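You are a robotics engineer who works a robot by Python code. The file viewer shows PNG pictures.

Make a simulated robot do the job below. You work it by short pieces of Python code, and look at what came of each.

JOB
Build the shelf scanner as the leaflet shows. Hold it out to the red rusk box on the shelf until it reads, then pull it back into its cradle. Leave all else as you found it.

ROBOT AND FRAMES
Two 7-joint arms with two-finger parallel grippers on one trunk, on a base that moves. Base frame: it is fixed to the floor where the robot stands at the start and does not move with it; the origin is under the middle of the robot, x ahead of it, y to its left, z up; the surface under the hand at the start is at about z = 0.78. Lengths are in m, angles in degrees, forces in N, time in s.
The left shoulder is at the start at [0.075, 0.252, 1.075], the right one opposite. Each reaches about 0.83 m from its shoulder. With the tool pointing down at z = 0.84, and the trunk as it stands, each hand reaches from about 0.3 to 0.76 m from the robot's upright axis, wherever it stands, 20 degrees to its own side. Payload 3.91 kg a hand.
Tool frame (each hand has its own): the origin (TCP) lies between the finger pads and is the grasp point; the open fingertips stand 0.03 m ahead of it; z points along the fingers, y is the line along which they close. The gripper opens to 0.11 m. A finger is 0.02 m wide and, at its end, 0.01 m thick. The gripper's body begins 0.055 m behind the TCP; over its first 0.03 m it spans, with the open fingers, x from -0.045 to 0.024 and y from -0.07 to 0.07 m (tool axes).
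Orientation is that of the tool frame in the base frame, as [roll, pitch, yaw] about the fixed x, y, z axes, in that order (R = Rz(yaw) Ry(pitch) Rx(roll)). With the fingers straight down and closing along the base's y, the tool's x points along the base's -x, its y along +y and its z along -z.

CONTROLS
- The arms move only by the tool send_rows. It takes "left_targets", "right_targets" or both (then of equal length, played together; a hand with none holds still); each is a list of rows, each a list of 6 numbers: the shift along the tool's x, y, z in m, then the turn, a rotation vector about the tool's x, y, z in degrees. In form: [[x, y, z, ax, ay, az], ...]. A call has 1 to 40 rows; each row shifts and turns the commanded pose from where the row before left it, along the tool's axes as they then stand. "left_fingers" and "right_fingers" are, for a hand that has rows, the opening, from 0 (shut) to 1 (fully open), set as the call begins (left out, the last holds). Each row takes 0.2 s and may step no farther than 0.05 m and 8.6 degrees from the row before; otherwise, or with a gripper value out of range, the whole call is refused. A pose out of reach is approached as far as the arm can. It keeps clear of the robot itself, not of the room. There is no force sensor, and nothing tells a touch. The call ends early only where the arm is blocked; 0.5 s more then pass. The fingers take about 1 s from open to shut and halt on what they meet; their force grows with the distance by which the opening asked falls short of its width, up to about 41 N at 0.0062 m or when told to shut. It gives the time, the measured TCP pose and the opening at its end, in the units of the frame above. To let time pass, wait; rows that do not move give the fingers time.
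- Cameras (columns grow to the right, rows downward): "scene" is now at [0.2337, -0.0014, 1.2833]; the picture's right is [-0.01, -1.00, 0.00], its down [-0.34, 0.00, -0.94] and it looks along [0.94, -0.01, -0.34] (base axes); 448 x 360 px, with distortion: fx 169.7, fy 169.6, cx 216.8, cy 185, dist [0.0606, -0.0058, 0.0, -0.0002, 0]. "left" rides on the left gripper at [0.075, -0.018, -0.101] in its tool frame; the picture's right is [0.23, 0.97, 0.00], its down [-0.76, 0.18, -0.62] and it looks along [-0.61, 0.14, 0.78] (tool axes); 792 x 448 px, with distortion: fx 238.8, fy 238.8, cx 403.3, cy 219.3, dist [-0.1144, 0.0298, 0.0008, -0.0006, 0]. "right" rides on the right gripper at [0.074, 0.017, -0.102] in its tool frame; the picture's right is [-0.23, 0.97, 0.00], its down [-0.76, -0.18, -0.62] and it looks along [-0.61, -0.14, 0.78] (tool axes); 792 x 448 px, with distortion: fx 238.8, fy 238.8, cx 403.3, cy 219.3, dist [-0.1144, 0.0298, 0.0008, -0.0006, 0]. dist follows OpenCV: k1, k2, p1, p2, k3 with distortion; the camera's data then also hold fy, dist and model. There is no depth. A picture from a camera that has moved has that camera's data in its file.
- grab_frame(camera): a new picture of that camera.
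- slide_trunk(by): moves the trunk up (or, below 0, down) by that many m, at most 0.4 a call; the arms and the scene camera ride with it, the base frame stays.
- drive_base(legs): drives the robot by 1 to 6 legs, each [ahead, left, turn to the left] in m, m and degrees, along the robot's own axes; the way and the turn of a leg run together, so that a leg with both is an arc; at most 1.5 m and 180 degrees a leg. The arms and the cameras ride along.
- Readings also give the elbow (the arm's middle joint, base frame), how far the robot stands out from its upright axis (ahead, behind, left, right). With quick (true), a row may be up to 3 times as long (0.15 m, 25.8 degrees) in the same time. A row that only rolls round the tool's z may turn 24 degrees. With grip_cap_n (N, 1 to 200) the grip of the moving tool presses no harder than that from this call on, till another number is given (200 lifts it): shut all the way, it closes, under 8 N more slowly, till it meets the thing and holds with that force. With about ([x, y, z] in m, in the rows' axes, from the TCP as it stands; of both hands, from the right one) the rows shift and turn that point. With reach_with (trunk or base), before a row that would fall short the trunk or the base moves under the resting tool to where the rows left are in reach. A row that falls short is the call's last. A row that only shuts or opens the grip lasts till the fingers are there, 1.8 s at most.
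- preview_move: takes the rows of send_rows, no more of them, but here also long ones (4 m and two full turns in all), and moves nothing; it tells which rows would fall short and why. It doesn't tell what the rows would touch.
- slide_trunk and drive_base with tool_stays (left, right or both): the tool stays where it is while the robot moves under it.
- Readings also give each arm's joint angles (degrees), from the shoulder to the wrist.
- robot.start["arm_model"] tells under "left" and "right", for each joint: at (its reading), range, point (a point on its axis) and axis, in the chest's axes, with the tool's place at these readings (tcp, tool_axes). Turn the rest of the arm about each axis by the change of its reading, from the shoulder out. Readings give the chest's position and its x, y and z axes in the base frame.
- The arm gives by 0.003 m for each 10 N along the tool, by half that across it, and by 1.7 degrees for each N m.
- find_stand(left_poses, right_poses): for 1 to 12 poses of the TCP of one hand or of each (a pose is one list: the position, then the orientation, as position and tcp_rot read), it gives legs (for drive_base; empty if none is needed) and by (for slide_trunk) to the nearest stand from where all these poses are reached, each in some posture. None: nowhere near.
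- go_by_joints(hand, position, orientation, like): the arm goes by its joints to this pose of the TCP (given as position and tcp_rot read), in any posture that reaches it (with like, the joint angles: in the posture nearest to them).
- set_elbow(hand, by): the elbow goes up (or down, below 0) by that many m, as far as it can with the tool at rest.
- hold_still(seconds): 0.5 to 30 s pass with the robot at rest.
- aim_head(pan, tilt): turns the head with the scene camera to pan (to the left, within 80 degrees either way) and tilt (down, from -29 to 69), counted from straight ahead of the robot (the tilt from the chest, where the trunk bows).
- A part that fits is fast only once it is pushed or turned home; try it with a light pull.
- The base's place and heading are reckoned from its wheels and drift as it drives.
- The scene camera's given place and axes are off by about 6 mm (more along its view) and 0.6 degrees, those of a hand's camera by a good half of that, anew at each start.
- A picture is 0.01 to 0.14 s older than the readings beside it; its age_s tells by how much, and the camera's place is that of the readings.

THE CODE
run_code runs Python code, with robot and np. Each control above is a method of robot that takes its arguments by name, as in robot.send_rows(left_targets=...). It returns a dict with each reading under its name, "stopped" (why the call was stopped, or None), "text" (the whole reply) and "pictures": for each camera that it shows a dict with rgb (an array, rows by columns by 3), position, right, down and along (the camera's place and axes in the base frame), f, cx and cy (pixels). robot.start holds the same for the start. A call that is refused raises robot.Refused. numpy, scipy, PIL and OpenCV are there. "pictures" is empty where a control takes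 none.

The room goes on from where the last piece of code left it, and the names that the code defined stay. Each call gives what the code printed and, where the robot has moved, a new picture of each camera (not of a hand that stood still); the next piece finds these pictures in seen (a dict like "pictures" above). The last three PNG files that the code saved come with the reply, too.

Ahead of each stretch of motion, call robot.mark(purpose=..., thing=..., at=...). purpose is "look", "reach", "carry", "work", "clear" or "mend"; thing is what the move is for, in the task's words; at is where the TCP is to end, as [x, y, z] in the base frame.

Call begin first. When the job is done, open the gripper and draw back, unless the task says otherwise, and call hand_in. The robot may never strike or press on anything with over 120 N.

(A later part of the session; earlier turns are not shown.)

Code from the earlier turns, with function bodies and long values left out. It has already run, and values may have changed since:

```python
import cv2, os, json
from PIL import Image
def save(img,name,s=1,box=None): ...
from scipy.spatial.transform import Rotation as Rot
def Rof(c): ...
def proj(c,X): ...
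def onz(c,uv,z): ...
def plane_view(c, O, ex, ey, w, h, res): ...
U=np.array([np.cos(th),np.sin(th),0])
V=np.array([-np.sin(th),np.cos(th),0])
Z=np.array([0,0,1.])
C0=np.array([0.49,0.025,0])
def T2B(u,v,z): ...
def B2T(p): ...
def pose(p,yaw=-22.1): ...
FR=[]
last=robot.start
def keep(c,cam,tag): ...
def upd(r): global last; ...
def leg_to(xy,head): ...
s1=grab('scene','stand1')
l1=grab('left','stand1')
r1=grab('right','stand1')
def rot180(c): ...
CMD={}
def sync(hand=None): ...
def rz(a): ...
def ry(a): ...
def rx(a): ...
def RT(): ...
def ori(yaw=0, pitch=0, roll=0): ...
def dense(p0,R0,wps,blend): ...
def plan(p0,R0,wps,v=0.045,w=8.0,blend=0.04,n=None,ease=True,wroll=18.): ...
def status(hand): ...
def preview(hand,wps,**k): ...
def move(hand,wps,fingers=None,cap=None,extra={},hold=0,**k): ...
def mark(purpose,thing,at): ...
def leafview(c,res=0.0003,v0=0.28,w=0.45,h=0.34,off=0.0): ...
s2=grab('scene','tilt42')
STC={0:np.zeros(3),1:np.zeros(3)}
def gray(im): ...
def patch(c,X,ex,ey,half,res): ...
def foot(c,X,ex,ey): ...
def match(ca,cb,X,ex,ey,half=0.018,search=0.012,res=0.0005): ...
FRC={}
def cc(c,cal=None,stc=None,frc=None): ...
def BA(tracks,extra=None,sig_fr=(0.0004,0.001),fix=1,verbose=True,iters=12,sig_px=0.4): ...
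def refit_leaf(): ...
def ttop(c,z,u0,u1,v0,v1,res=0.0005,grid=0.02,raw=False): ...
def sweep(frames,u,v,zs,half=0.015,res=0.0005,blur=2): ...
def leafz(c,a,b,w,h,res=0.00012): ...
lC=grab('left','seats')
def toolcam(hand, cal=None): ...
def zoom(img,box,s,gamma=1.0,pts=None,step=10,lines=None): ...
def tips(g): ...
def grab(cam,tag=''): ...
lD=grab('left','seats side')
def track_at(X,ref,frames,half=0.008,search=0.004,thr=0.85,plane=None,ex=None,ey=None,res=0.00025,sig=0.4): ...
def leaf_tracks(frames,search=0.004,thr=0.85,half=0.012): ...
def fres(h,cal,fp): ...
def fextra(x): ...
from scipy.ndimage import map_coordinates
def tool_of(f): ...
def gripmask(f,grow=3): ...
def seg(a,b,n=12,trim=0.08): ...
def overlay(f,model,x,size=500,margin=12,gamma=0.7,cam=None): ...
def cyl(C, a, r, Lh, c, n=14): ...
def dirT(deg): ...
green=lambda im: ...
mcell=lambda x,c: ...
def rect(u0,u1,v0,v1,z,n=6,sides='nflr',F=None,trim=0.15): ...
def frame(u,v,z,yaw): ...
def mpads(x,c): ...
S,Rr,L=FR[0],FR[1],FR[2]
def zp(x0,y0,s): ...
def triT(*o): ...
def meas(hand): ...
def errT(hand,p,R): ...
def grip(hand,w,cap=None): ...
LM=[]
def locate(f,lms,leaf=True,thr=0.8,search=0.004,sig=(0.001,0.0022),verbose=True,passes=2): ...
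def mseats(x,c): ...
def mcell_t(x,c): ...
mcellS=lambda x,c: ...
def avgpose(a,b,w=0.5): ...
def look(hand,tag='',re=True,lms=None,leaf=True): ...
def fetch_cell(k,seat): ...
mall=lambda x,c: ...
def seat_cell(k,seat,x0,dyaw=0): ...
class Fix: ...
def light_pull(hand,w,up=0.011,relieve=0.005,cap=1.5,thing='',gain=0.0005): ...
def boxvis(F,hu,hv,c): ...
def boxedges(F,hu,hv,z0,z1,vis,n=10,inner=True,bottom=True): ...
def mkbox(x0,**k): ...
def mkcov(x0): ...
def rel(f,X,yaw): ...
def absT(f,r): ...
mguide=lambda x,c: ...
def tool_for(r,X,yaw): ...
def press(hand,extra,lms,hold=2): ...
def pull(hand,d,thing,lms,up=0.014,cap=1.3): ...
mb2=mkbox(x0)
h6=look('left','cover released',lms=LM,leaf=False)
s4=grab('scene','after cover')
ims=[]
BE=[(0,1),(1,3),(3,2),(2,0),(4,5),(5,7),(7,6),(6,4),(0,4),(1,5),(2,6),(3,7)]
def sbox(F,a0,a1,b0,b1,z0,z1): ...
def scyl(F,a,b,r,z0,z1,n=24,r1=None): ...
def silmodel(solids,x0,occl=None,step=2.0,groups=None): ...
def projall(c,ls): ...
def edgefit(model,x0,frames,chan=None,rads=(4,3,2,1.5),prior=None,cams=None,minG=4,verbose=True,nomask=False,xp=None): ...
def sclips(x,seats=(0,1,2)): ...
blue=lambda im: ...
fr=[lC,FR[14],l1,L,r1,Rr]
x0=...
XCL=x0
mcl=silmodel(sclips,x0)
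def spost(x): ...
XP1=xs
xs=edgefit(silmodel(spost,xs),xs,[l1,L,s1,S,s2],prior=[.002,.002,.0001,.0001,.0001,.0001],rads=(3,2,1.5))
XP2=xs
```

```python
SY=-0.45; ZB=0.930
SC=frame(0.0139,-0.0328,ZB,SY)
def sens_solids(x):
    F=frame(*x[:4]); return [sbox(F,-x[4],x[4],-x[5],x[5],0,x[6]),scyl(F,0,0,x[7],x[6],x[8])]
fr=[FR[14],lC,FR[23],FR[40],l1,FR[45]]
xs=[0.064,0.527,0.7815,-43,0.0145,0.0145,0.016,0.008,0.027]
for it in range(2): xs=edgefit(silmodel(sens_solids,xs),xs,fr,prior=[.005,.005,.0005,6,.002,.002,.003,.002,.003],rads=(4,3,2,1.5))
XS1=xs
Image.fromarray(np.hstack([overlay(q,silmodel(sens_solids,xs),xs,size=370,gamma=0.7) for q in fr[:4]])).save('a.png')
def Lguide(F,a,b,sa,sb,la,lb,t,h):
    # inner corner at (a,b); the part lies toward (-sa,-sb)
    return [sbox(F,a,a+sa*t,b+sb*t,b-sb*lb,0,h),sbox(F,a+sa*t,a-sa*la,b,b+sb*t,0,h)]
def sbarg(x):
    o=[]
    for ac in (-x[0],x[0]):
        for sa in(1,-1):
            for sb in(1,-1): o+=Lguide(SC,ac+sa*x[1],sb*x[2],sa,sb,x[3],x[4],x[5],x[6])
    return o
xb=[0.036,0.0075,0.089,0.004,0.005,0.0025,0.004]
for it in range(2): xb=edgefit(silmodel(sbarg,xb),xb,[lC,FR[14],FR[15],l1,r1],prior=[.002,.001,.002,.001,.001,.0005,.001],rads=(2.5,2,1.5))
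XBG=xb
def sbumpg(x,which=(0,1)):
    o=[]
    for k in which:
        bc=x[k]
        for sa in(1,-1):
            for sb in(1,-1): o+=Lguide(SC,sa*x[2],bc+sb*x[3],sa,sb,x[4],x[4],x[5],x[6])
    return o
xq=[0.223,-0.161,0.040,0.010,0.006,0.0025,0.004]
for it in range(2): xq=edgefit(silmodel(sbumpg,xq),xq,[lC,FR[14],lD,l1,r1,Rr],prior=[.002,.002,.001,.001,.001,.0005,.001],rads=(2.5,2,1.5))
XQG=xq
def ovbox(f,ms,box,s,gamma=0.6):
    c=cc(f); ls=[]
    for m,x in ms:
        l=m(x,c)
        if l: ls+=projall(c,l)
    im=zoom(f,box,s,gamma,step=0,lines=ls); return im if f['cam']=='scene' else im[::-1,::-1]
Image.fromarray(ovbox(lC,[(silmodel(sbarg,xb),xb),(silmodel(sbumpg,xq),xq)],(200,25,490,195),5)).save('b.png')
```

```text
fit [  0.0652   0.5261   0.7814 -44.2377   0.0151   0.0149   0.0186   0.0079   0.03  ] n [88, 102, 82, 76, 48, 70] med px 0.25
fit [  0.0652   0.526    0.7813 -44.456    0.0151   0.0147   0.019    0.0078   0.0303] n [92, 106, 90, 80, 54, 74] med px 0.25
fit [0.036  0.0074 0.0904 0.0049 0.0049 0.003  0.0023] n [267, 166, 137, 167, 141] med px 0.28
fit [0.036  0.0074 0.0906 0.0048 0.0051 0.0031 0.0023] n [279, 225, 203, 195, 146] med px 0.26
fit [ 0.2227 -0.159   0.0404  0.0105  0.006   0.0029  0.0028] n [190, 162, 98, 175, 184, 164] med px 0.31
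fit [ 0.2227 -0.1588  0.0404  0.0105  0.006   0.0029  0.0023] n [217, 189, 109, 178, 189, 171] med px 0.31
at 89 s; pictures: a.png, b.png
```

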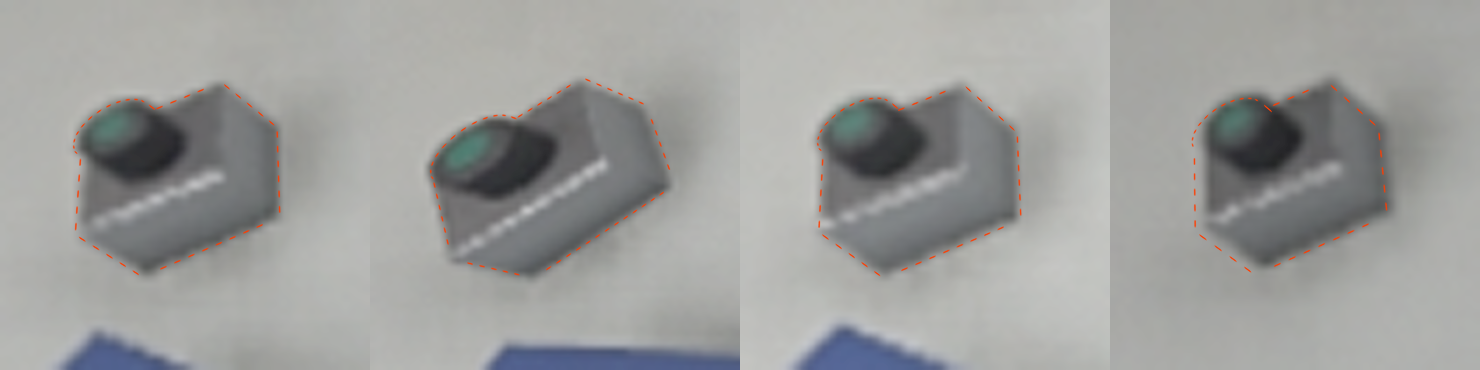

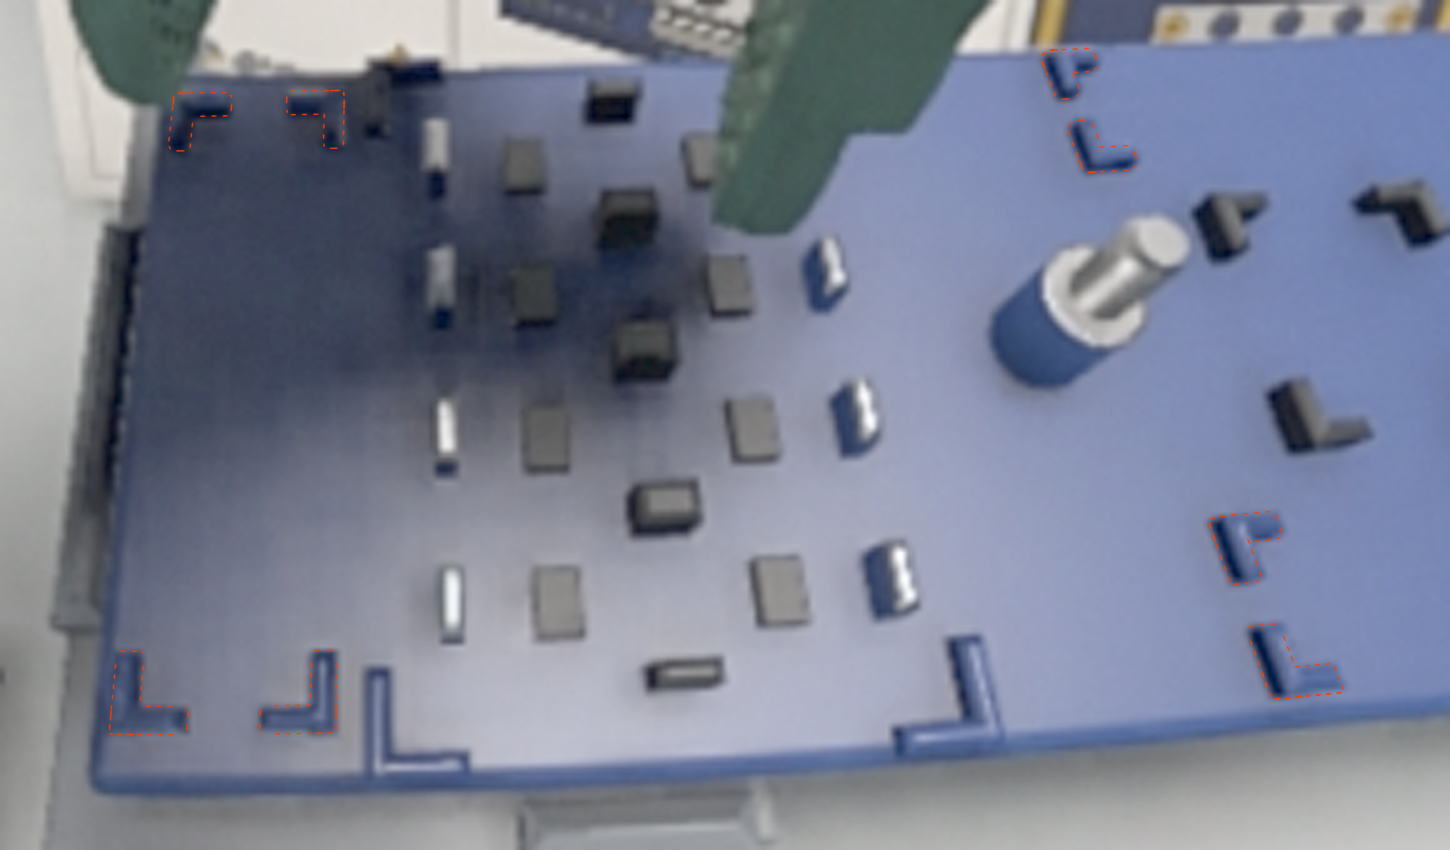

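```python
def hull_mask(c,pts,m):
    q=proj(c,pts); q=q[np.isfinite(q).all(1)]
    if len(q)>2: cv2.fillConvexPoly(m,cv2.convexHull(np.clip(q,-3000,3000).astype(np.int32)),1)
def blocked(P0,X):
    # rays from P0 to table points X (T frame) against leaflet tent and scanner
    t=np.linspace(0.02,0.995,60)[:,None,None,None]; Q=P0*(1-t)+X*t
    u,v,z=Q[...,0],Q[...,1],Q[...,2]
    leaf=(v>-0.155)&(v<0.268)&(z<1.048)&(u>0.10+(z-0.78)*0.57-0.004)&(u<0.30-(z-0.78)*0.17)
    scn=(abs(v)<0.215)&(u>-0.045)&(u<0.07)&(z>0.90)&(z<0.935)
    return (leaf|scn).any(0)
def mosaic(frames,res=0.002,u0=-0.15,u1=0.62,v0=-0.68,v1=0.68):
    uu,vv=np.meshgrid(np.arange(u1,u0,-res),np.arange(v1,v0,-res),indexing='ij')
    XT=np.stack([uu,vv,np.full_like(uu,0.785)],2); XB=C0+XT[...,0:1]*U+XT[...,1:2]*V+XT[...,2:3]*Z
    out=np.zeros(uu.shape+(3,),np.uint8); out[...]=(255,0,255); best=np.zeros(uu.shape)
    for f in frames:
        c=cc(f); m=np.nan_to_num(proj(c,XB),nan=-50).astype(np.float32)
        ok=cv2.remap(1-gripmask(f,4),m[...,0],m[...,1],cv2.INTER_NEAREST)>0
        ok&=~cv2.resize(blocked(B2T(c['position']),XT[::3,::3]).astype(np.uint8),uu.shape[::-1],interpolation=cv2.INTER_NEAREST).astype(bool)
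        d=XB-c['position']; sc=c['f']**2*abs(d[...,2])/np.linalg.norm(d,axis=2)**3*ok
        im=cv2.remap(f['rgb'],m[...,0],m[...,1],cv2.INTER_CUBIC); k=sc>best; out[k]=im[k]; best[k]=sc[k]
    out=cv2.resize(out,None,fx=2,fy=2)
    for x in np.arange(-0.1,0.61,0.1): cv2.putText(out,'%.1f'%x,(2,int((u1-x)/res*2)),0,0.4,(0,0,0),1)
    for y in np.arange(-0.6,0.61,0.1): cv2.putText(out,'%.1f'%y,(int((v1-y)/res*2)-10,12),0,0.4,(0,0,0),1)
    return out
Image.fromarray(mosaic([FR[i] for i in (0,1,2,3,4,5,6,7,9,10,11,18,24,28,38,46)])).save('a.png')
save(FR[28],'b.png',1.8)
```

```text
at 89 s; pictures: a.png, b.png
```

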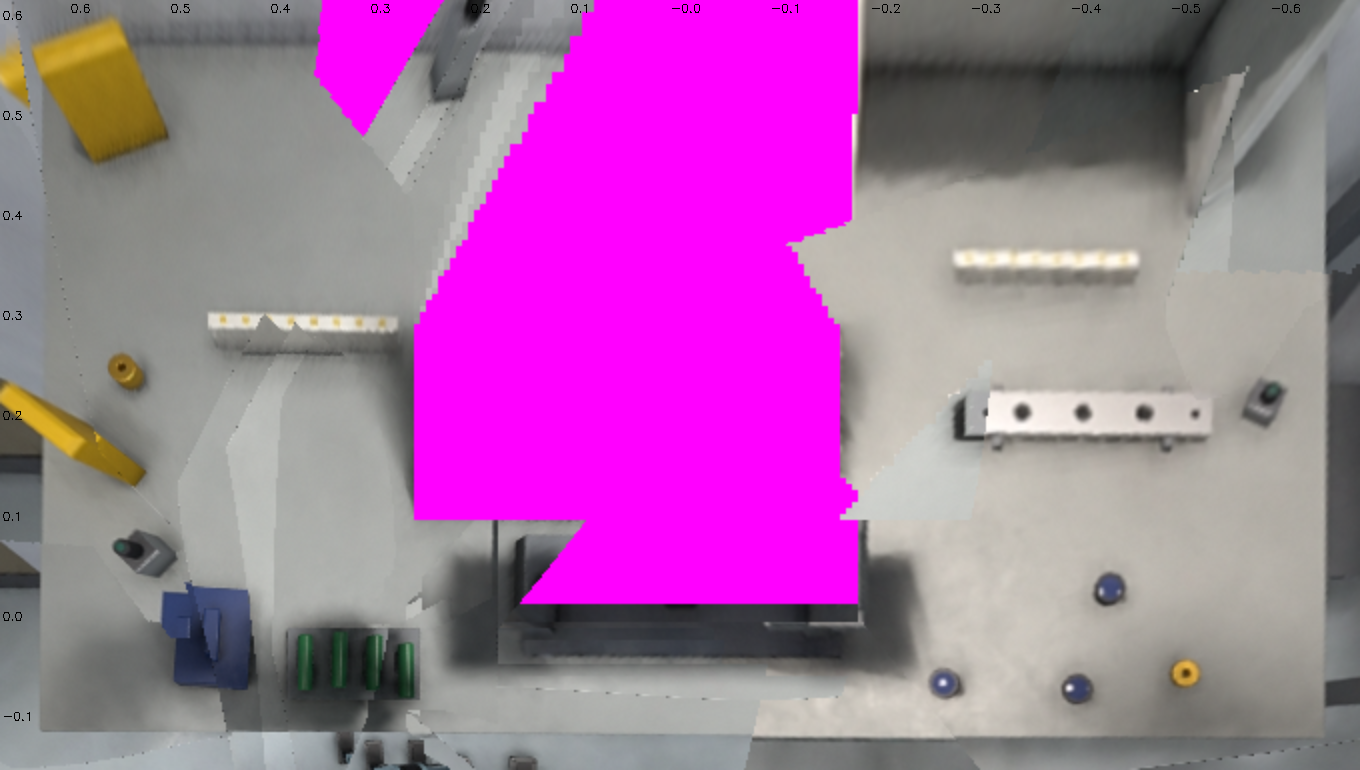

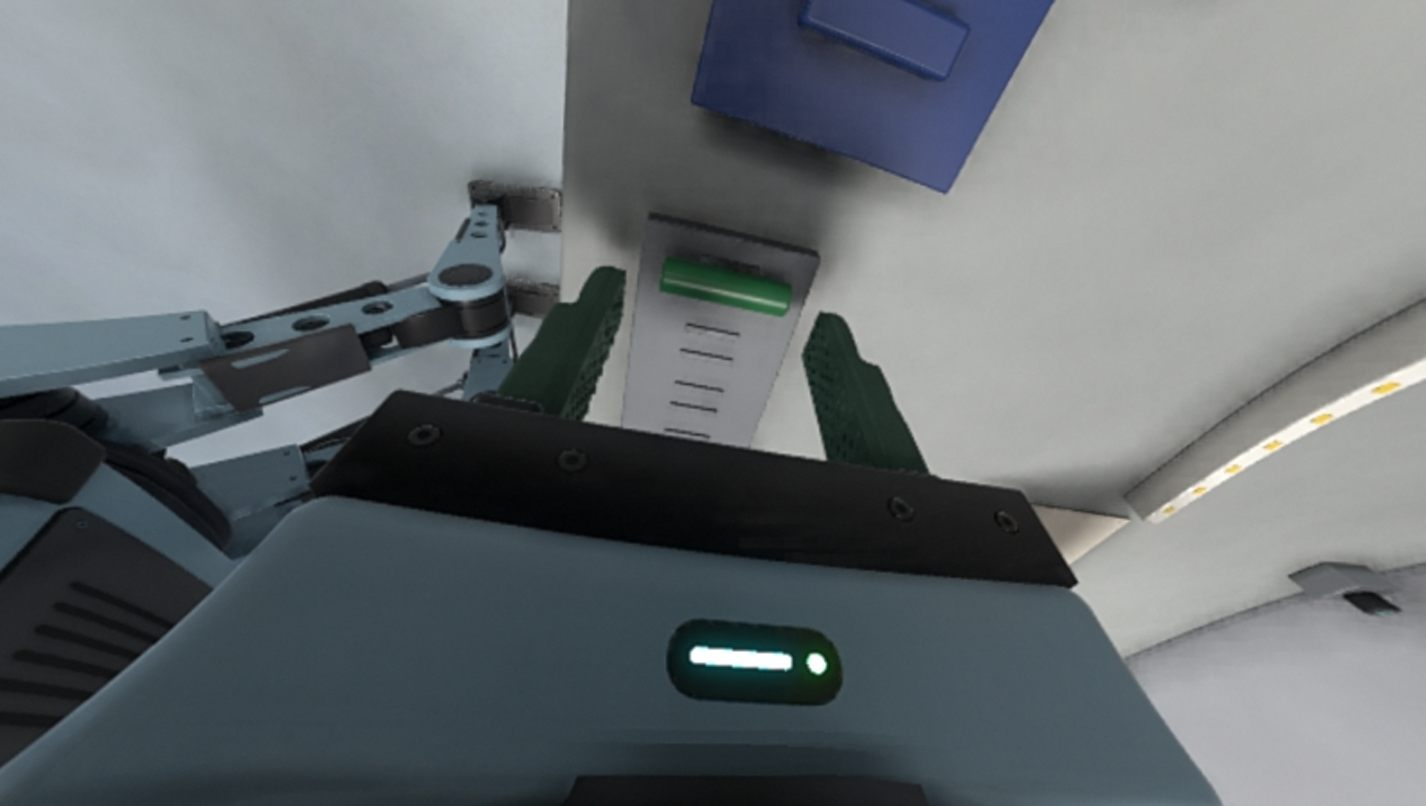

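```python
ims=[]
for i in (11,12,18,24,28):
    q=proj(cc(FR[i]),T2B(0.53,0.235,0.79)); print(i,q)
    if np.isfinite(q).all() and q[0]<792:
        q=q.astype(int); x0_=min(q[0]-50,692); ims.append(zoom(FR[i],(x0_,q[1]-35,x0_+100,q[1]+35),5,0.8))
Image.fromarray(np.vstack([np.hstack(ims[:2]),np.hstack(ims[-2:])])).save('a.png')
Image.fromarray(np.vstack([np.hstack([ttop(FR[i],0.0,-1.3,1.2,-0.6,2.2,res=0.004,grid=0.2) for i in pair]) for pair in ((4,38),(0,9))])).save('b.png')
```

```text
11 [831.196  283.1296]
12 [877.6423 313.4108]
18 [816.8983 303.2626]
24 [784.6521 311.0876]
28 [736.9864 319.6232]
at 89 s; pictures: a.png, b.png
```

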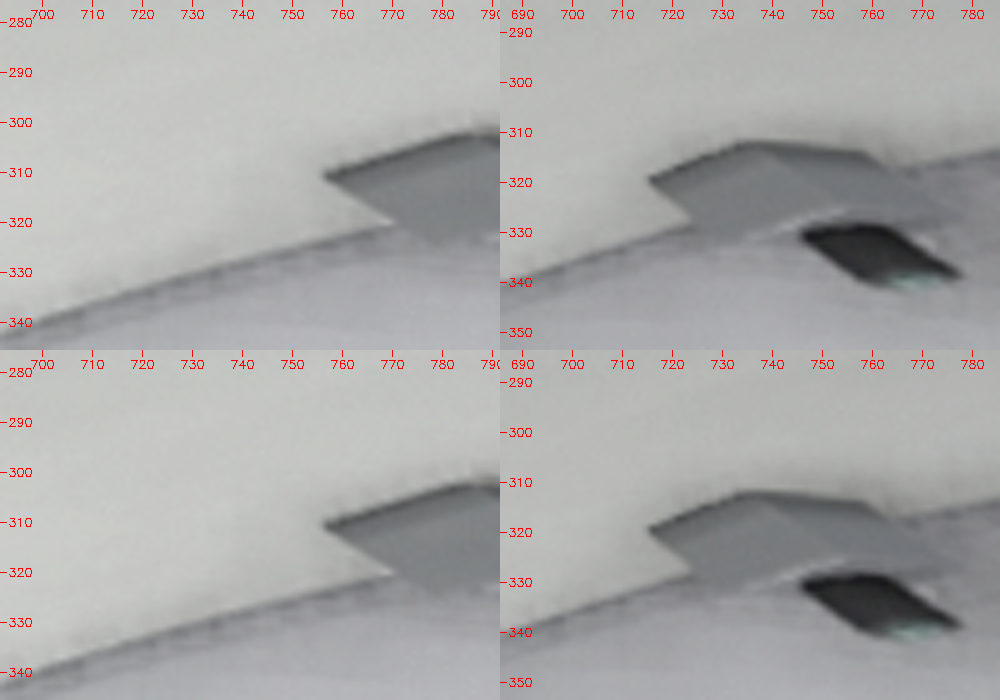

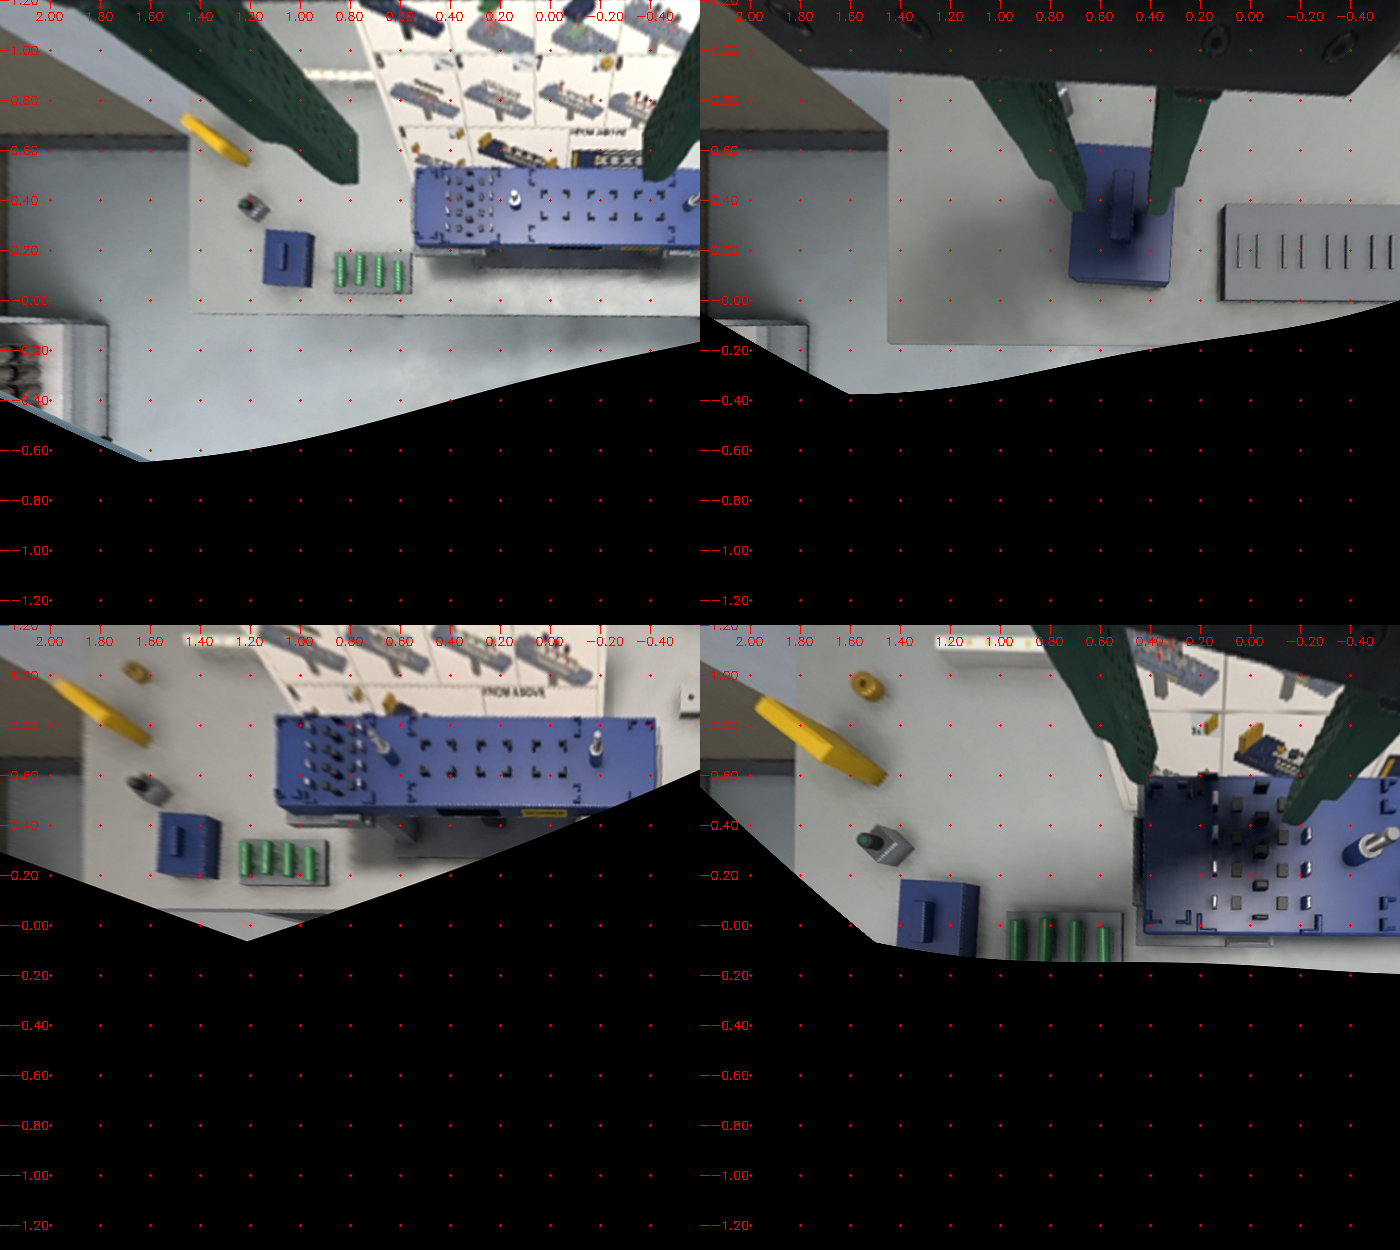

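```python
def side(f,v,u0,u1,z0,z1,res=0.002,grid=0.1):
    im=plane_view(cc(f),T2B(u0,v,z1),U,-Z,u1-u0,z1-z0,res).copy()
    for u in np.arange(np.ceil(u0/grid)*grid,u1,grid):
        cv2.putText(im,'%.2f'%u,(int((u-u0)/res)-12,12),0,0.4,(255,0,0),1)
        for z in np.arange(np.ceil(z0/grid)*grid,z1,grid):
            cv2.drawMarker(im,(int((u-u0)/res),int((z1-z)/res)),(255,0,0),cv2.MARKER_CROSS,4,1); cv2.putText(im,'%.2f'%z,(2,int((z1-z)/res)+4),0,0.4,(255,0,0),1)
    return im
Image.fromarray(np.hstack([side(FR[28],0.1,-0.8,0.1,0,1.3),side(FR[11],0.1,-0.8,0.1,0,1.3),side(FR[28],0.0,-0.8,0.1,0,1.3)])).save('a.png')
xs=[0.53,0.235,0.7813,0,0.015,0.015,0.0185,0.008,0.03]
c28=cc(FR[28]); print([B2T(onz(c28,q,0.7813)) for q in [(715.5,320),(735.5,312),(759,314.5)]]); print([B2T(onz(cc(FR[24]),q,0.7813)) for q in [(756.5,311),(785,302)]])
def PO(p,R): return [float(a) for a in np.r_[p,Rot.from_matrix(R).as_euler('xyz',degrees=True)]]
for pitch in (0,30,45,60):
    r=robot.find_stand(left_poses=[PO(T2B(0.52,0.235,0.815),ori(-20,pitch))]); print(pitch,r['text'].replace('\n',' '))
```

```text
[array([0.5367, 0.2132, 0.7813]), array([0.531 , 0.2421, 0.7813]), array([0.5644, 0.2459, 0.7813])]
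[array([0.5375, 0.2148, 0.7813]), array([0.5317, 0.2441, 0.7813])]
0 legs: [[0.225, 0.15, 0.0], [0.0, 0.0, -30.0]] by: 0.0
30 legs: [[0.225, 0.0, 0.0], [0.0, 0.0, -15.0]] by: 0.0
45 legs: [[0.225, 0.0, 0.0], [0.0, 0.0, -15.0]] by: 0.0
60 legs: [[0.15, 0.075, 0.0], [0.0, 0.0, -15.0]] by: -0.1
at 89 s; pictures: scene, a.png
```

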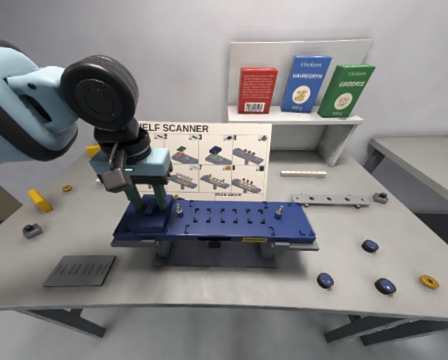

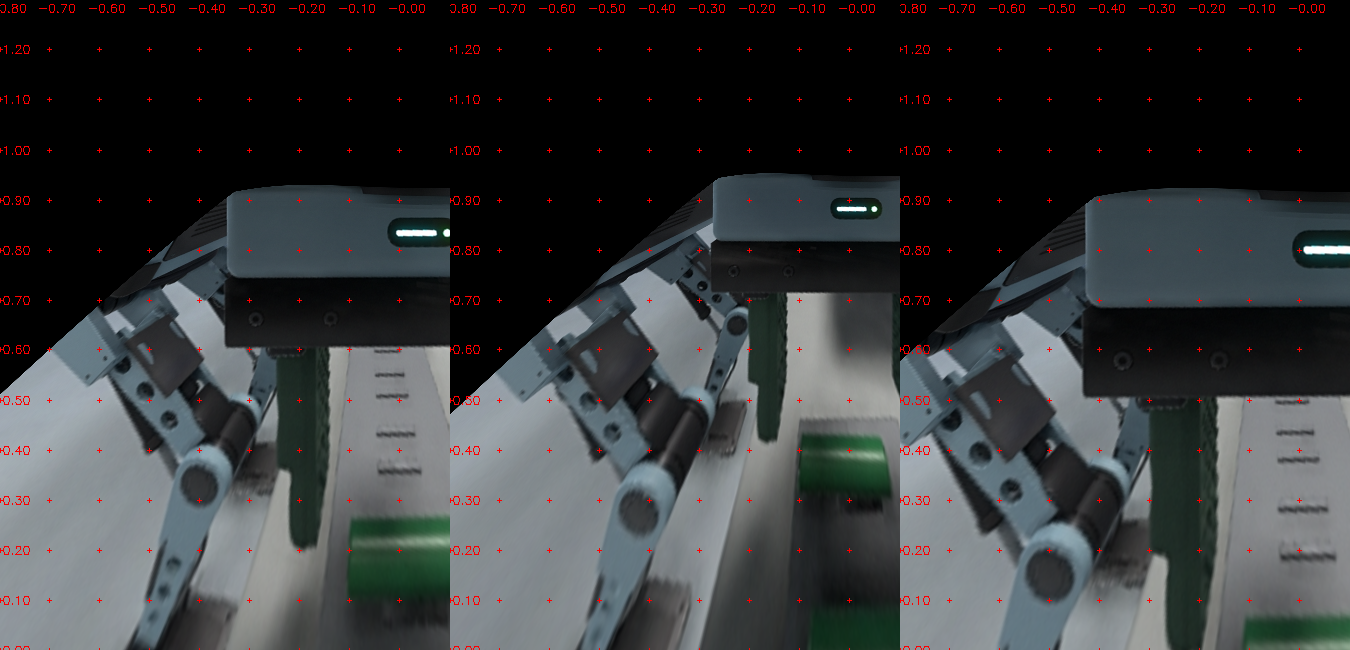

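```python
CMD['left']=avgpose(meas('left'),CMD['left'],0.3)
p0=B2T(CMD['left'][0]); Rg=ori(XS1[3]+90); ph=T2B(XS1[0],XS1[1],0.855)
wps=[(T2B(p0[0],p0[1]+0.005,1.02),ori(SY),0.015),(T2B(0.04,0.38,1.0),ori(25),0.06),(T2B(XS1[0],XS1[1],0.91),Rg,0.03),(ph,Rg)]
preview('left',wps)
mark('reach','first sensor',T2B(XS1[0],XS1[1],0.82))
move('left',wps,fingers=0.046/0.11,cap=35)
f=look('left','sensor1 hover')
xs=np.array(XS1); xs[3]+=90; xs[4]=xs[5]=0.015
for it in range(2): xs=edgefit(silmodel(sens_solids,xs),xs,[f],prior=[.003,.003,.0001,3,.0003,.0003,.0005,.0003,.0005],rads=(4,3,2,1.5))
Image.fromarray(np.hstack([overlay(f,silmodel(sens_solids,xs),xs,size=700,margin=25),cv2.resize(rot180(f)[200:448,250:498],(700,700))])).save('a.png')
```

```text
13 rows: every row is in reach
left T [0.0616 0.5263 0.854 ] err mm [-3.6  0.3 -1. ] deg [-0.07  0.21  0.26] grip 0.0458 q [119.7, 71.9, -93.4, 84.4, 90.0, -85.1, 58.0] elbow [-0.25  0.56  1.07] t 91.6
  pic 47 sensor1 hover [0.0618 0.5264 0.8537] vs cmd [-3.4  0.4 -1.3] [-0.01  0.14  0.23]
fit [ 0.0646  0.526   0.7813 45.2858  0.0149  0.015   0.019   0.0078  0.0303] n [184] med px 0.24
fit [ 0.0646  0.5259  0.7813 45.2574  0.0149  0.015   0.0191  0.0078  0.0303] n [184] med px 0.23
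at 92 s; pictures: scene, left, a.png
```

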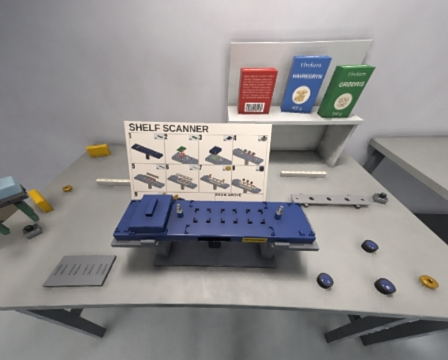

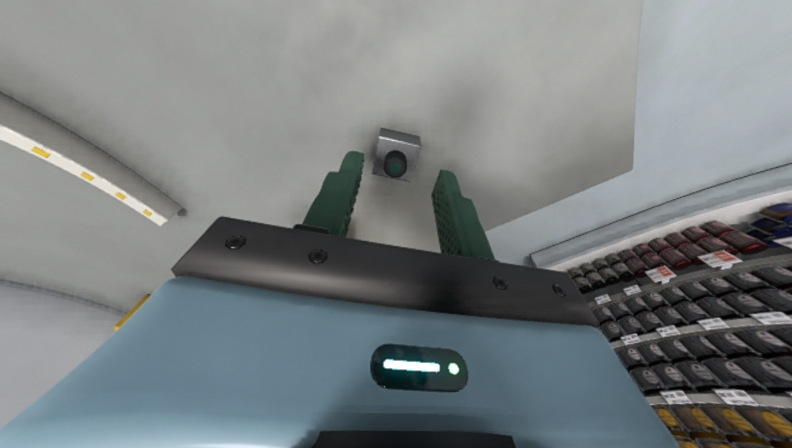

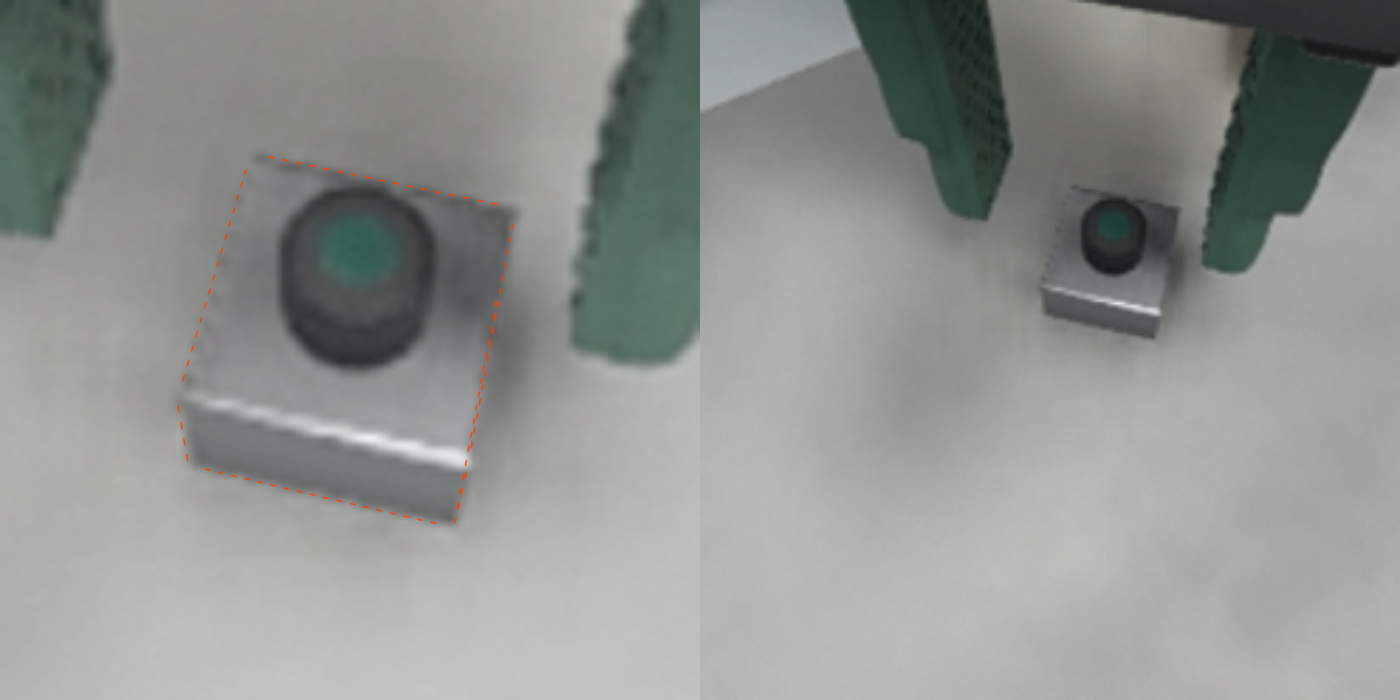

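```python
XCL_=np.array([0.0144,0.0271,0.9295,SY,0.06,0.0155,0.0028,0.0087,0.006]); XCL_[:2]=B2T(SC(0,0.06,0))[:2]
def post_solids(b): return [scyl(SC,0,b,0.007,0,0.017,16),scyl(SC,0,b,0.0033,0.017,0.0375,12)]
PARTS={'cover':[sbox(SC,-0.0445,0.0445,0.1345,0.202,0,0.0225),sbox(SC,-0.022,0.022,0.161,0.175,0.022,0.033)]}
USE={'clips':True,'posts':True,'barg':True,'bumpg':True}
def sc_solids():
    o=[]
    if USE['clips']: o+=sclips(XCL_)
    if USE['posts']: o+=post_solids(0.11)+post_solids(-0.11)
    if USE['barg']: o+=sbarg(XBG)
    if USE['bumpg']: o+=sbumpg(XQG)
    return o
def locate_sc(f,held=(),prior=(0.002,0.002,0.0008,0.0015,0.0015,0.004),rads=(4,3,2,1.5),extra=None,maxd=0.2,show=None):
    c=cc(f); o=c['position']; So=sc_solids()+(extra or [])
    So=[s for s in So if np.linalg.norm((s[0].mean(0)-o)[:2])<maxd or f['cam']=='scene']
    m0=silmodel(lambda x:So,None,occl=list(held)+sum(PARTS.values(),[])); l0=m0(None,c); A=np.array(l0)
    piv=tool_of(f)[0] if f['cam']!='scene' else o
    def m(x,c_):
        Rm=Rot.from_rotvec(RT()@x[3:]).as_matrix()
        return list((A-piv-RT()@x[:3])@Rm+piv)
    x=edgefit(m,np.zeros(6),[f],prior=prior,rads=rads,verbose=False)
    Rm=Rot.from_rotvec(RT()@x[3:]).as_matrix(); newp=piv+RT()@x[:3]+Rm@(o-piv); newR=Rm@Rof(c)
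    c0=cc(f,frc=np.zeros(6)); Q=rz(np.degrees(STC[f['stand']][2]))
    FRC[f['id']]=np.r_[Q.T@(newp-c0['position']),Q.T@Rot.from_matrix(newR@Rof(c0).T).as_rotvec()]
    print('  locate_sc',f['id'],'corr mm',np.round(x[:3]*1e3,1),'deg',np.round(np.degrees(x[3:]),2))
    f['sc_lines']=l0
    return x
def SCinv(p):
    O=SC(0,0,0); d=np.array(p)-O; return np.array([d@(SC(1,0,0)-O),d@(SC(0,1,0)-O),d[2]])
def part_now(f,r):
    p,R=tool_of(f); Q=RT().T@R@r[1]; return np.r_[B2T(p+R@r[0]),np.degrees(np.arctan2(Q[1,0],Q[0,0]))]
def look_sc(hand,tag,heldfn=None,r=None,re=True,**k):
    f=look(hand,tag,re=False)
    locate_sc(f,heldfn(part_now(f,r)) if heldfn else (),**k)
    p,R=tool_of(f); print('  tool SC',np.round(SCinv(p)*1e3,1),'vs cmd',*errT(hand,p,R))
    if r is not None:
        x=part_now(f,r); print('  part SC',np.round(SCinv(T2B(*x[:3]))*1e3,1),'yaw',round(x[3]-SY,2))
    if re: CMD[hand]=(p,R)
    return f
def show_sc(f,extra_lines=(),box=(280,60,520,240),s=5,gamma=0.6):
    c=cc(f); ls=projall(c,list(f['sc_lines'])+list(extra_lines)); im=zoom(f,box,s,gamma,step=0,lines=ls); return im[::-1,::-1]
SD=[0.015,0.015,0.019,0.0078,0.0303]
sens_at=lambda x: sens_solids(np.r_[x[:4],SD])
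pg=T2B(xs[0],xs[1],0.8195); Rg=ori(xs[3])
move('left',[(pg,Rg)],v=0.02)
grip('left',0,cap=35); assert 0.026<last['left_grip_width']<0.032
fg=look('left','sensor1 gripped',re=False)
ph=SC(0.001,0.06,0.052)
mark('carry','first sensor',SC(0,0.06,0.0385))
move('left',[(pg+Z*0.04,None,0.02),(T2B(0.03,0.33,1.03),ori(20),0.06),(SC(0,0.075,0.10),ori(SY),0.02),(SC(0,0.06,0.075),ori(SY),0.005),(ph,ori(SY))])
x=np.r_[xs[:4]]
x=edgefit(silmodel(sens_at,x),x,[fg],prior=[.002,.002,.0003,1],rads=(3,2,1.5),nomask=True)
rs=rel(fg,T2B(*x[:3]),x[3]); print(rs[0]); rs=(rs[0]*[1,0,1],ori(0).T@RT())
h=look_sc('left','sensor1 hover',sens_at,rs)
xn=part_now(h,rs)
Image.fromarray(show_sc(h,silmodel(sens_at,xn)(xn,cc(h)))).save('a.png')
```

```text
left T [0.0665 0.5256 0.8205] err mm [ 1.9 -0.3  1. ] deg [0.07 0.21 0.04] grip 0.0458 q [115.8, 70.5, -93.9, 82.5, 89.4, -80.9, 57.0] elbow [-0.23  0.56  1.06] t 92.4
left T [0.0665 0.5257 0.8206] err mm [ 1.9 -0.2  1.1] deg [0.07 0.21 0.04] grip 0.0291 q [115.8, 70.6, -93.9, 82.5, 89.4, -80.8, 56.9] elbow [-0.23  0.56  1.06] t 93.1
  pic 48 sensor1 gripped [0.0656 0.5263 0.8196] vs cmd [1.  0.3 0.1] [0.04 0.15 0.02]
left T [0.0173 0.0274 0.9843] err mm [2.  0.3 2.3] deg [-0.2   0.1  -0.15] grip 0.029 q [132.0, 17.5, -86.3, 99.3, 101.3, -94.9, 81.6] elbow [-0.05  0.33  1.14] t 96.7
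fit [ 0.0649  0.5257  0.7805 45.6507] n [224] med px 0.45
[ 0.0009 -0.      0.0391]
  pic 49 sensor1 hover [0.0173 0.0281 0.9831] vs cmd [1.9 0.9 1.1] [-0.25  0.06 -0.22]
  locate_sc 49 corr mm [ 0.8 -0.5  0.4] deg [-0.08  0.02 -0.13]
  tool SC [ 3.7 60.4 53.6] vs cmd [2.7 0.4 1.6] [-0.33  0.08 -0.35]
  part SC [ 2.8 60.2 14.4] yaw -0.35
at 97 s; pictures: scene, left, a.png
```

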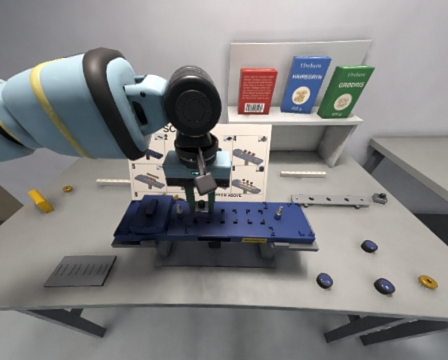

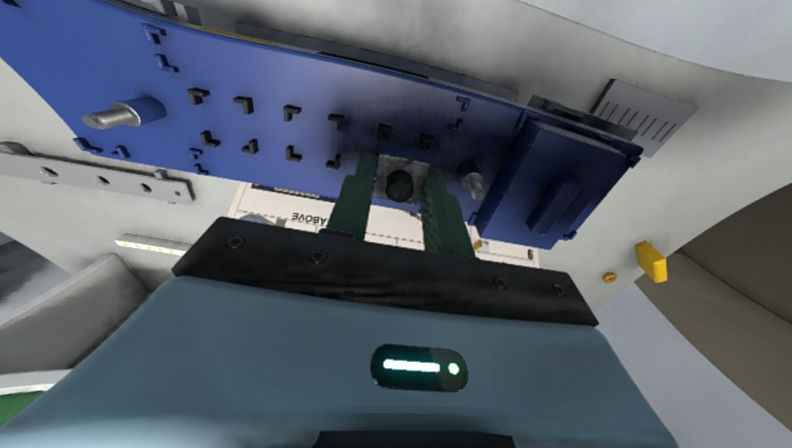

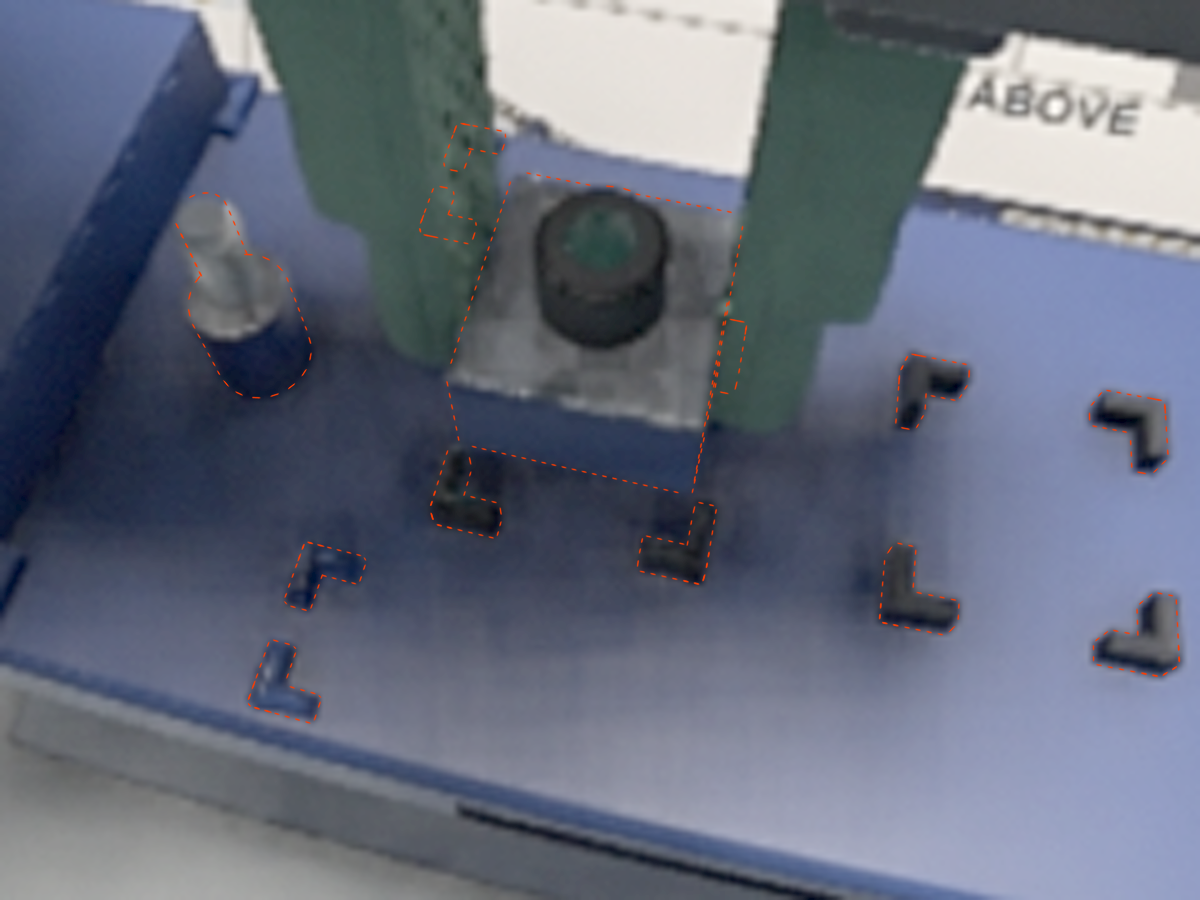

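```python
def insert(hand,r,heldfn,a,b,h0,hcheck,thing,touch=0.002,dyaw=0,**k):
    pe,Re=tool_for(r,SC(a,b,h0),SY+dyaw)
    z=(CMD[hand][0]-pe)[2]
    if z>hcheck+0.003:
        move(hand,[(pe+Z*max(hcheck+0.002,z-0.005),Re,0.002),(pe+Z*hcheck,Re)],v=0.006)
        f=look_sc(hand,'low',heldfn,r,**k)
        z=(CMD[hand][0]-pe)[2]
    mark('work','push '+thing+' home',pe)
    move(hand,[(pe+Z*(z-0.001),Re,0.001),(pe-Z*touch,Re)],v=0.004,hold=1)
    f=look_sc(hand,'down',heldfn,r,re=False,**k)
    return f,SCinv(T2B(*part_now(f,r)[:3]))[2]-h0
def press(hand,extra,heldfn,r,hold=2,**k):
    move(hand,[(CMD[hand][0]-Z*extra,None)],v=0.004,hold=hold)
    f=look_sc(hand,'pushed',heldfn,r,re=False,**k)
    d=(0.5*(meas(hand)[0]+tool_of(f)[0])-CMD[hand][0])[2]
    return f,d
def pull(hand,d,thing,up=0.006,cap=1.0,**k):
    w=last[hand+'_grip_width']
    mark('clear','light pull and let go of '+thing,CMD[hand][0]+Z*(d+up))
    move(hand,[(CMD[hand][0]+Z*(d-0.001),None)],v=0.008)
    move(hand,[(CMD[hand][0],None)],fingers=max(w-0.003,0)/0.11,cap=cap,hold=1)
    move(hand,[(CMD[hand][0]+Z*up,None)],v=0.004)
    return look_sc(hand,'pulled',**k)
def seatlines(f,fn,a,b,h0,dyaw=0):
    x=np.r_[B2T(SC(a,b,h0)),SY+dyaw]; return silmodel(fn,x)(x,cc(f))
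f,dz=insert('left',rs,sens_at,0,0.06,0,0.0075,'first sensor')
print(dz)
Image.fromarray(show_sc(f,seatlines(f,sens_at,0,0.06,0))).save('a.png')
```

```text
left T [0.0161 0.027  0.9776] err mm [ 0.9 -0.2  1. ] deg [0.3  0.1  0.25] grip 0.029 q [131.6, 17.4, -86.8, 100.1, 100.9, -94.7, 82.8] elbow [-0.05  0.33  1.14] t 97.5
  pic 50 low [0.0149 0.0278 0.9765] vs cmd [-0.3  0.6 -0.1] [0.3  0.04 0.18]
  locate_sc 50 corr mm [-0.4 -0.5  0.6] deg [-0.05  0.02 -0.06]
  tool SC [ 0.1 60.1 47.1] vs cmd [-0.7  0.1  0.5] [0.24 0.06 0.12]
  part SC [-0.8 60.3  8. ] yaw 0.12
left T [0.0152 0.027  0.97  ] err mm [-0.1 -0.2  2.9] deg [-0.1   0.    0.35] grip 0.029 q [130.7, 17.6, -87.1, 100.5, 99.9, -93.9, 82.9] elbow [-0.05  0.33  1.13] t 98.6
  pic 51 down [0.0145 0.0273 0.9692] vs cmd [-0.7  0.1  2.1] [-0.1  -0.02  0.31]
  locate_sc 51 corr mm [ 0.1 -0.3  0.7] deg [-0.07  0.04 -0.14]
  tool SC [ 0.2 59.8 39.9] vs cmd [-0.6 -0.2  2.8] [-0.17  0.02  0.17]
  part SC [-0.6 59.7  0.8] yaw 0.17
0.0007921100526925295
at 99 s; pictures: scene, left, a.png
```

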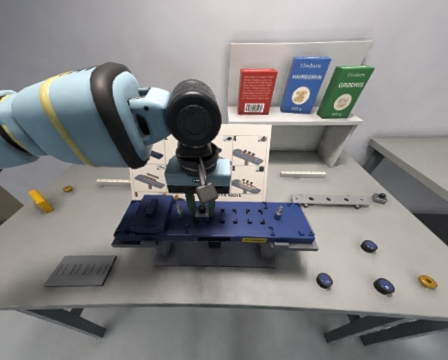

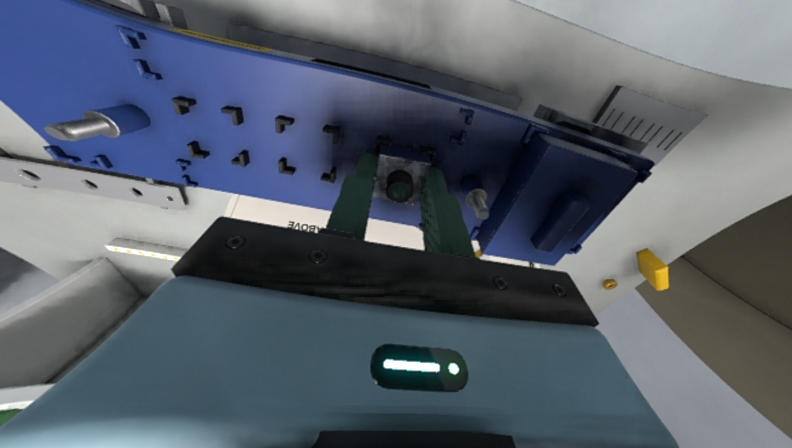

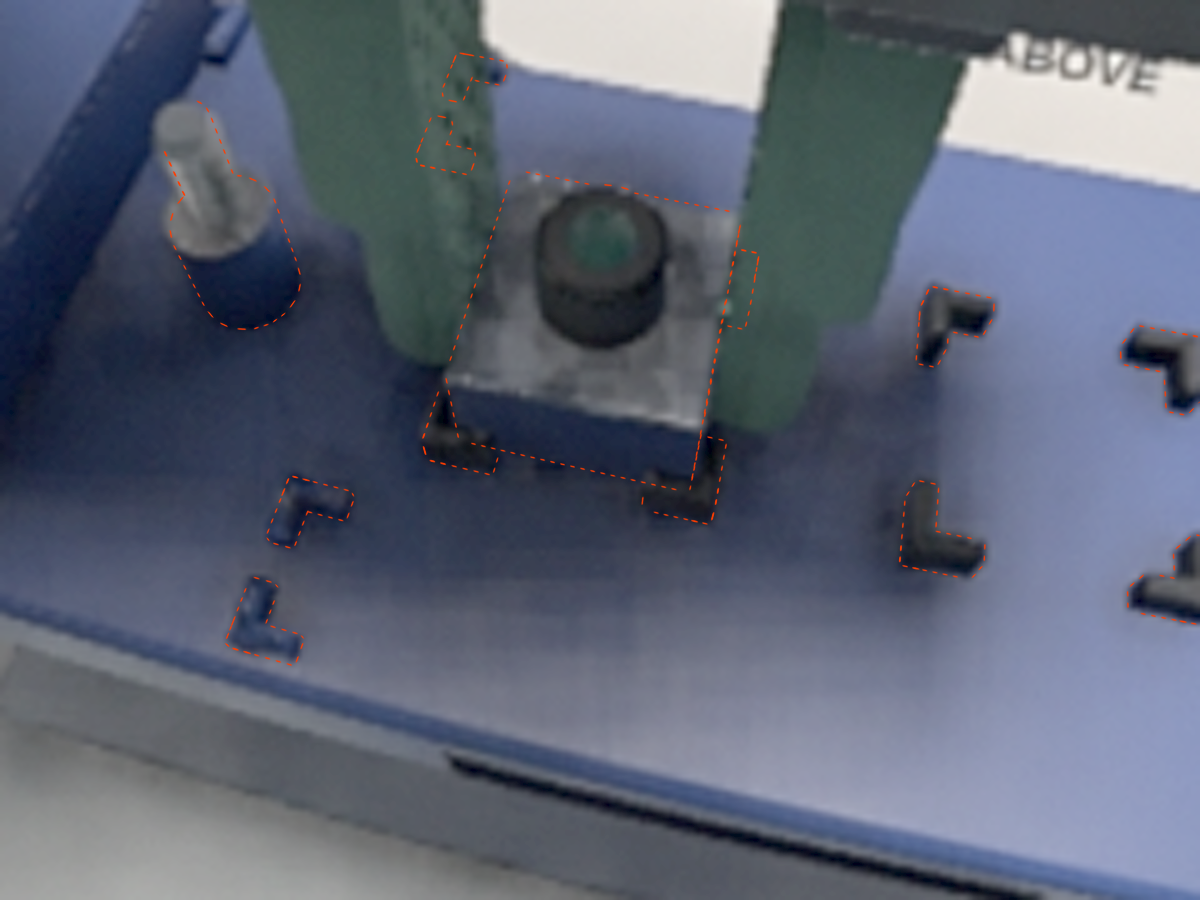

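```python
f1,d=press('left',0.005,sens_at,rs)
f2=pull('left',d,'first sensor',heldfn=sens_at,r=rs)
bx=(320,110,480,230)
Image.fromarray(np.hstack([show_sc(q,seatlines(q,sens_at,0,0.06,0),box=bx,s=4.5) for q in (f1,f2)])).save('a.png')
```

```text
left T [0.0151 0.0268 0.9699] err mm [-0.1 -0.4  7.8] deg [-0.   -0.1   0.35] grip 0.029 q [130.7, 17.5, -87.1, 100.4, 99.8, -94.0, 82.9] elbow [-0.05  0.33  1.14] t 99.5
  pic 52 pushed [0.0145 0.0271 0.9691] vs cmd [-0.7 -0.1  7. ] [ 0.01 -0.11  0.32]
  locate_sc 52 corr mm [ 0.1 -0.3  0.6] deg [-0.06  0.02 -0.15]
  tool SC [ 0.2 59.6 39.7] vs cmd [-0.6 -0.3  7.6] [-0.05 -0.09  0.17]
  part SC [-0.6 59.6  0.6] yaw 0.17
left T [0.0152 0.0268 0.97  ] err mm [ 0.  -0.4  1.2] deg [-0.1   0.1   0.35] grip 0.029 q [130.7, 17.6, -87.0, 100.5, 100.0, -94.1, 83.0] elbow [-0.05  0.33  1.13] t 100.0
left T [0.0152 0.0264 0.97  ] err mm [-0.1 -0.7  1.2] deg [-0.    0.    0.25] grip 0.0298 q [130.7, 17.5, -87.0, 100.5, 99.9, -94.1, 83.0] elbow [-0.05  0.33  1.13] t 100.9
left T [0.0148 0.0265 0.9768] err mm [-0.4 -0.7  2. ] deg [-0.    0.    0.25] grip 0.0298 q [131.1, 17.4, -86.5, 100.2, 100.4, -94.6, 82.9] elbow [-0.06  0.33  1.13] t 101.7
  pic 53 pulled [0.0139 0.0266 0.9754] vs cmd [-1.3 -0.6  0.6] [-0.04 -0.02  0.24]
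  locate_sc 53 corr mm [0.7 0.2 0. ] deg [-0.02  0.01 -0.16]
  tool SC [ 0.2 59.6 45.4] vs cmd [-0.6 -0.4  0.6] [-0.06 -0.01  0.08]
  part SC [-0.6 59.6  6.3] yaw 0.08
at 102 s; pictures: scene, left, a.png
```

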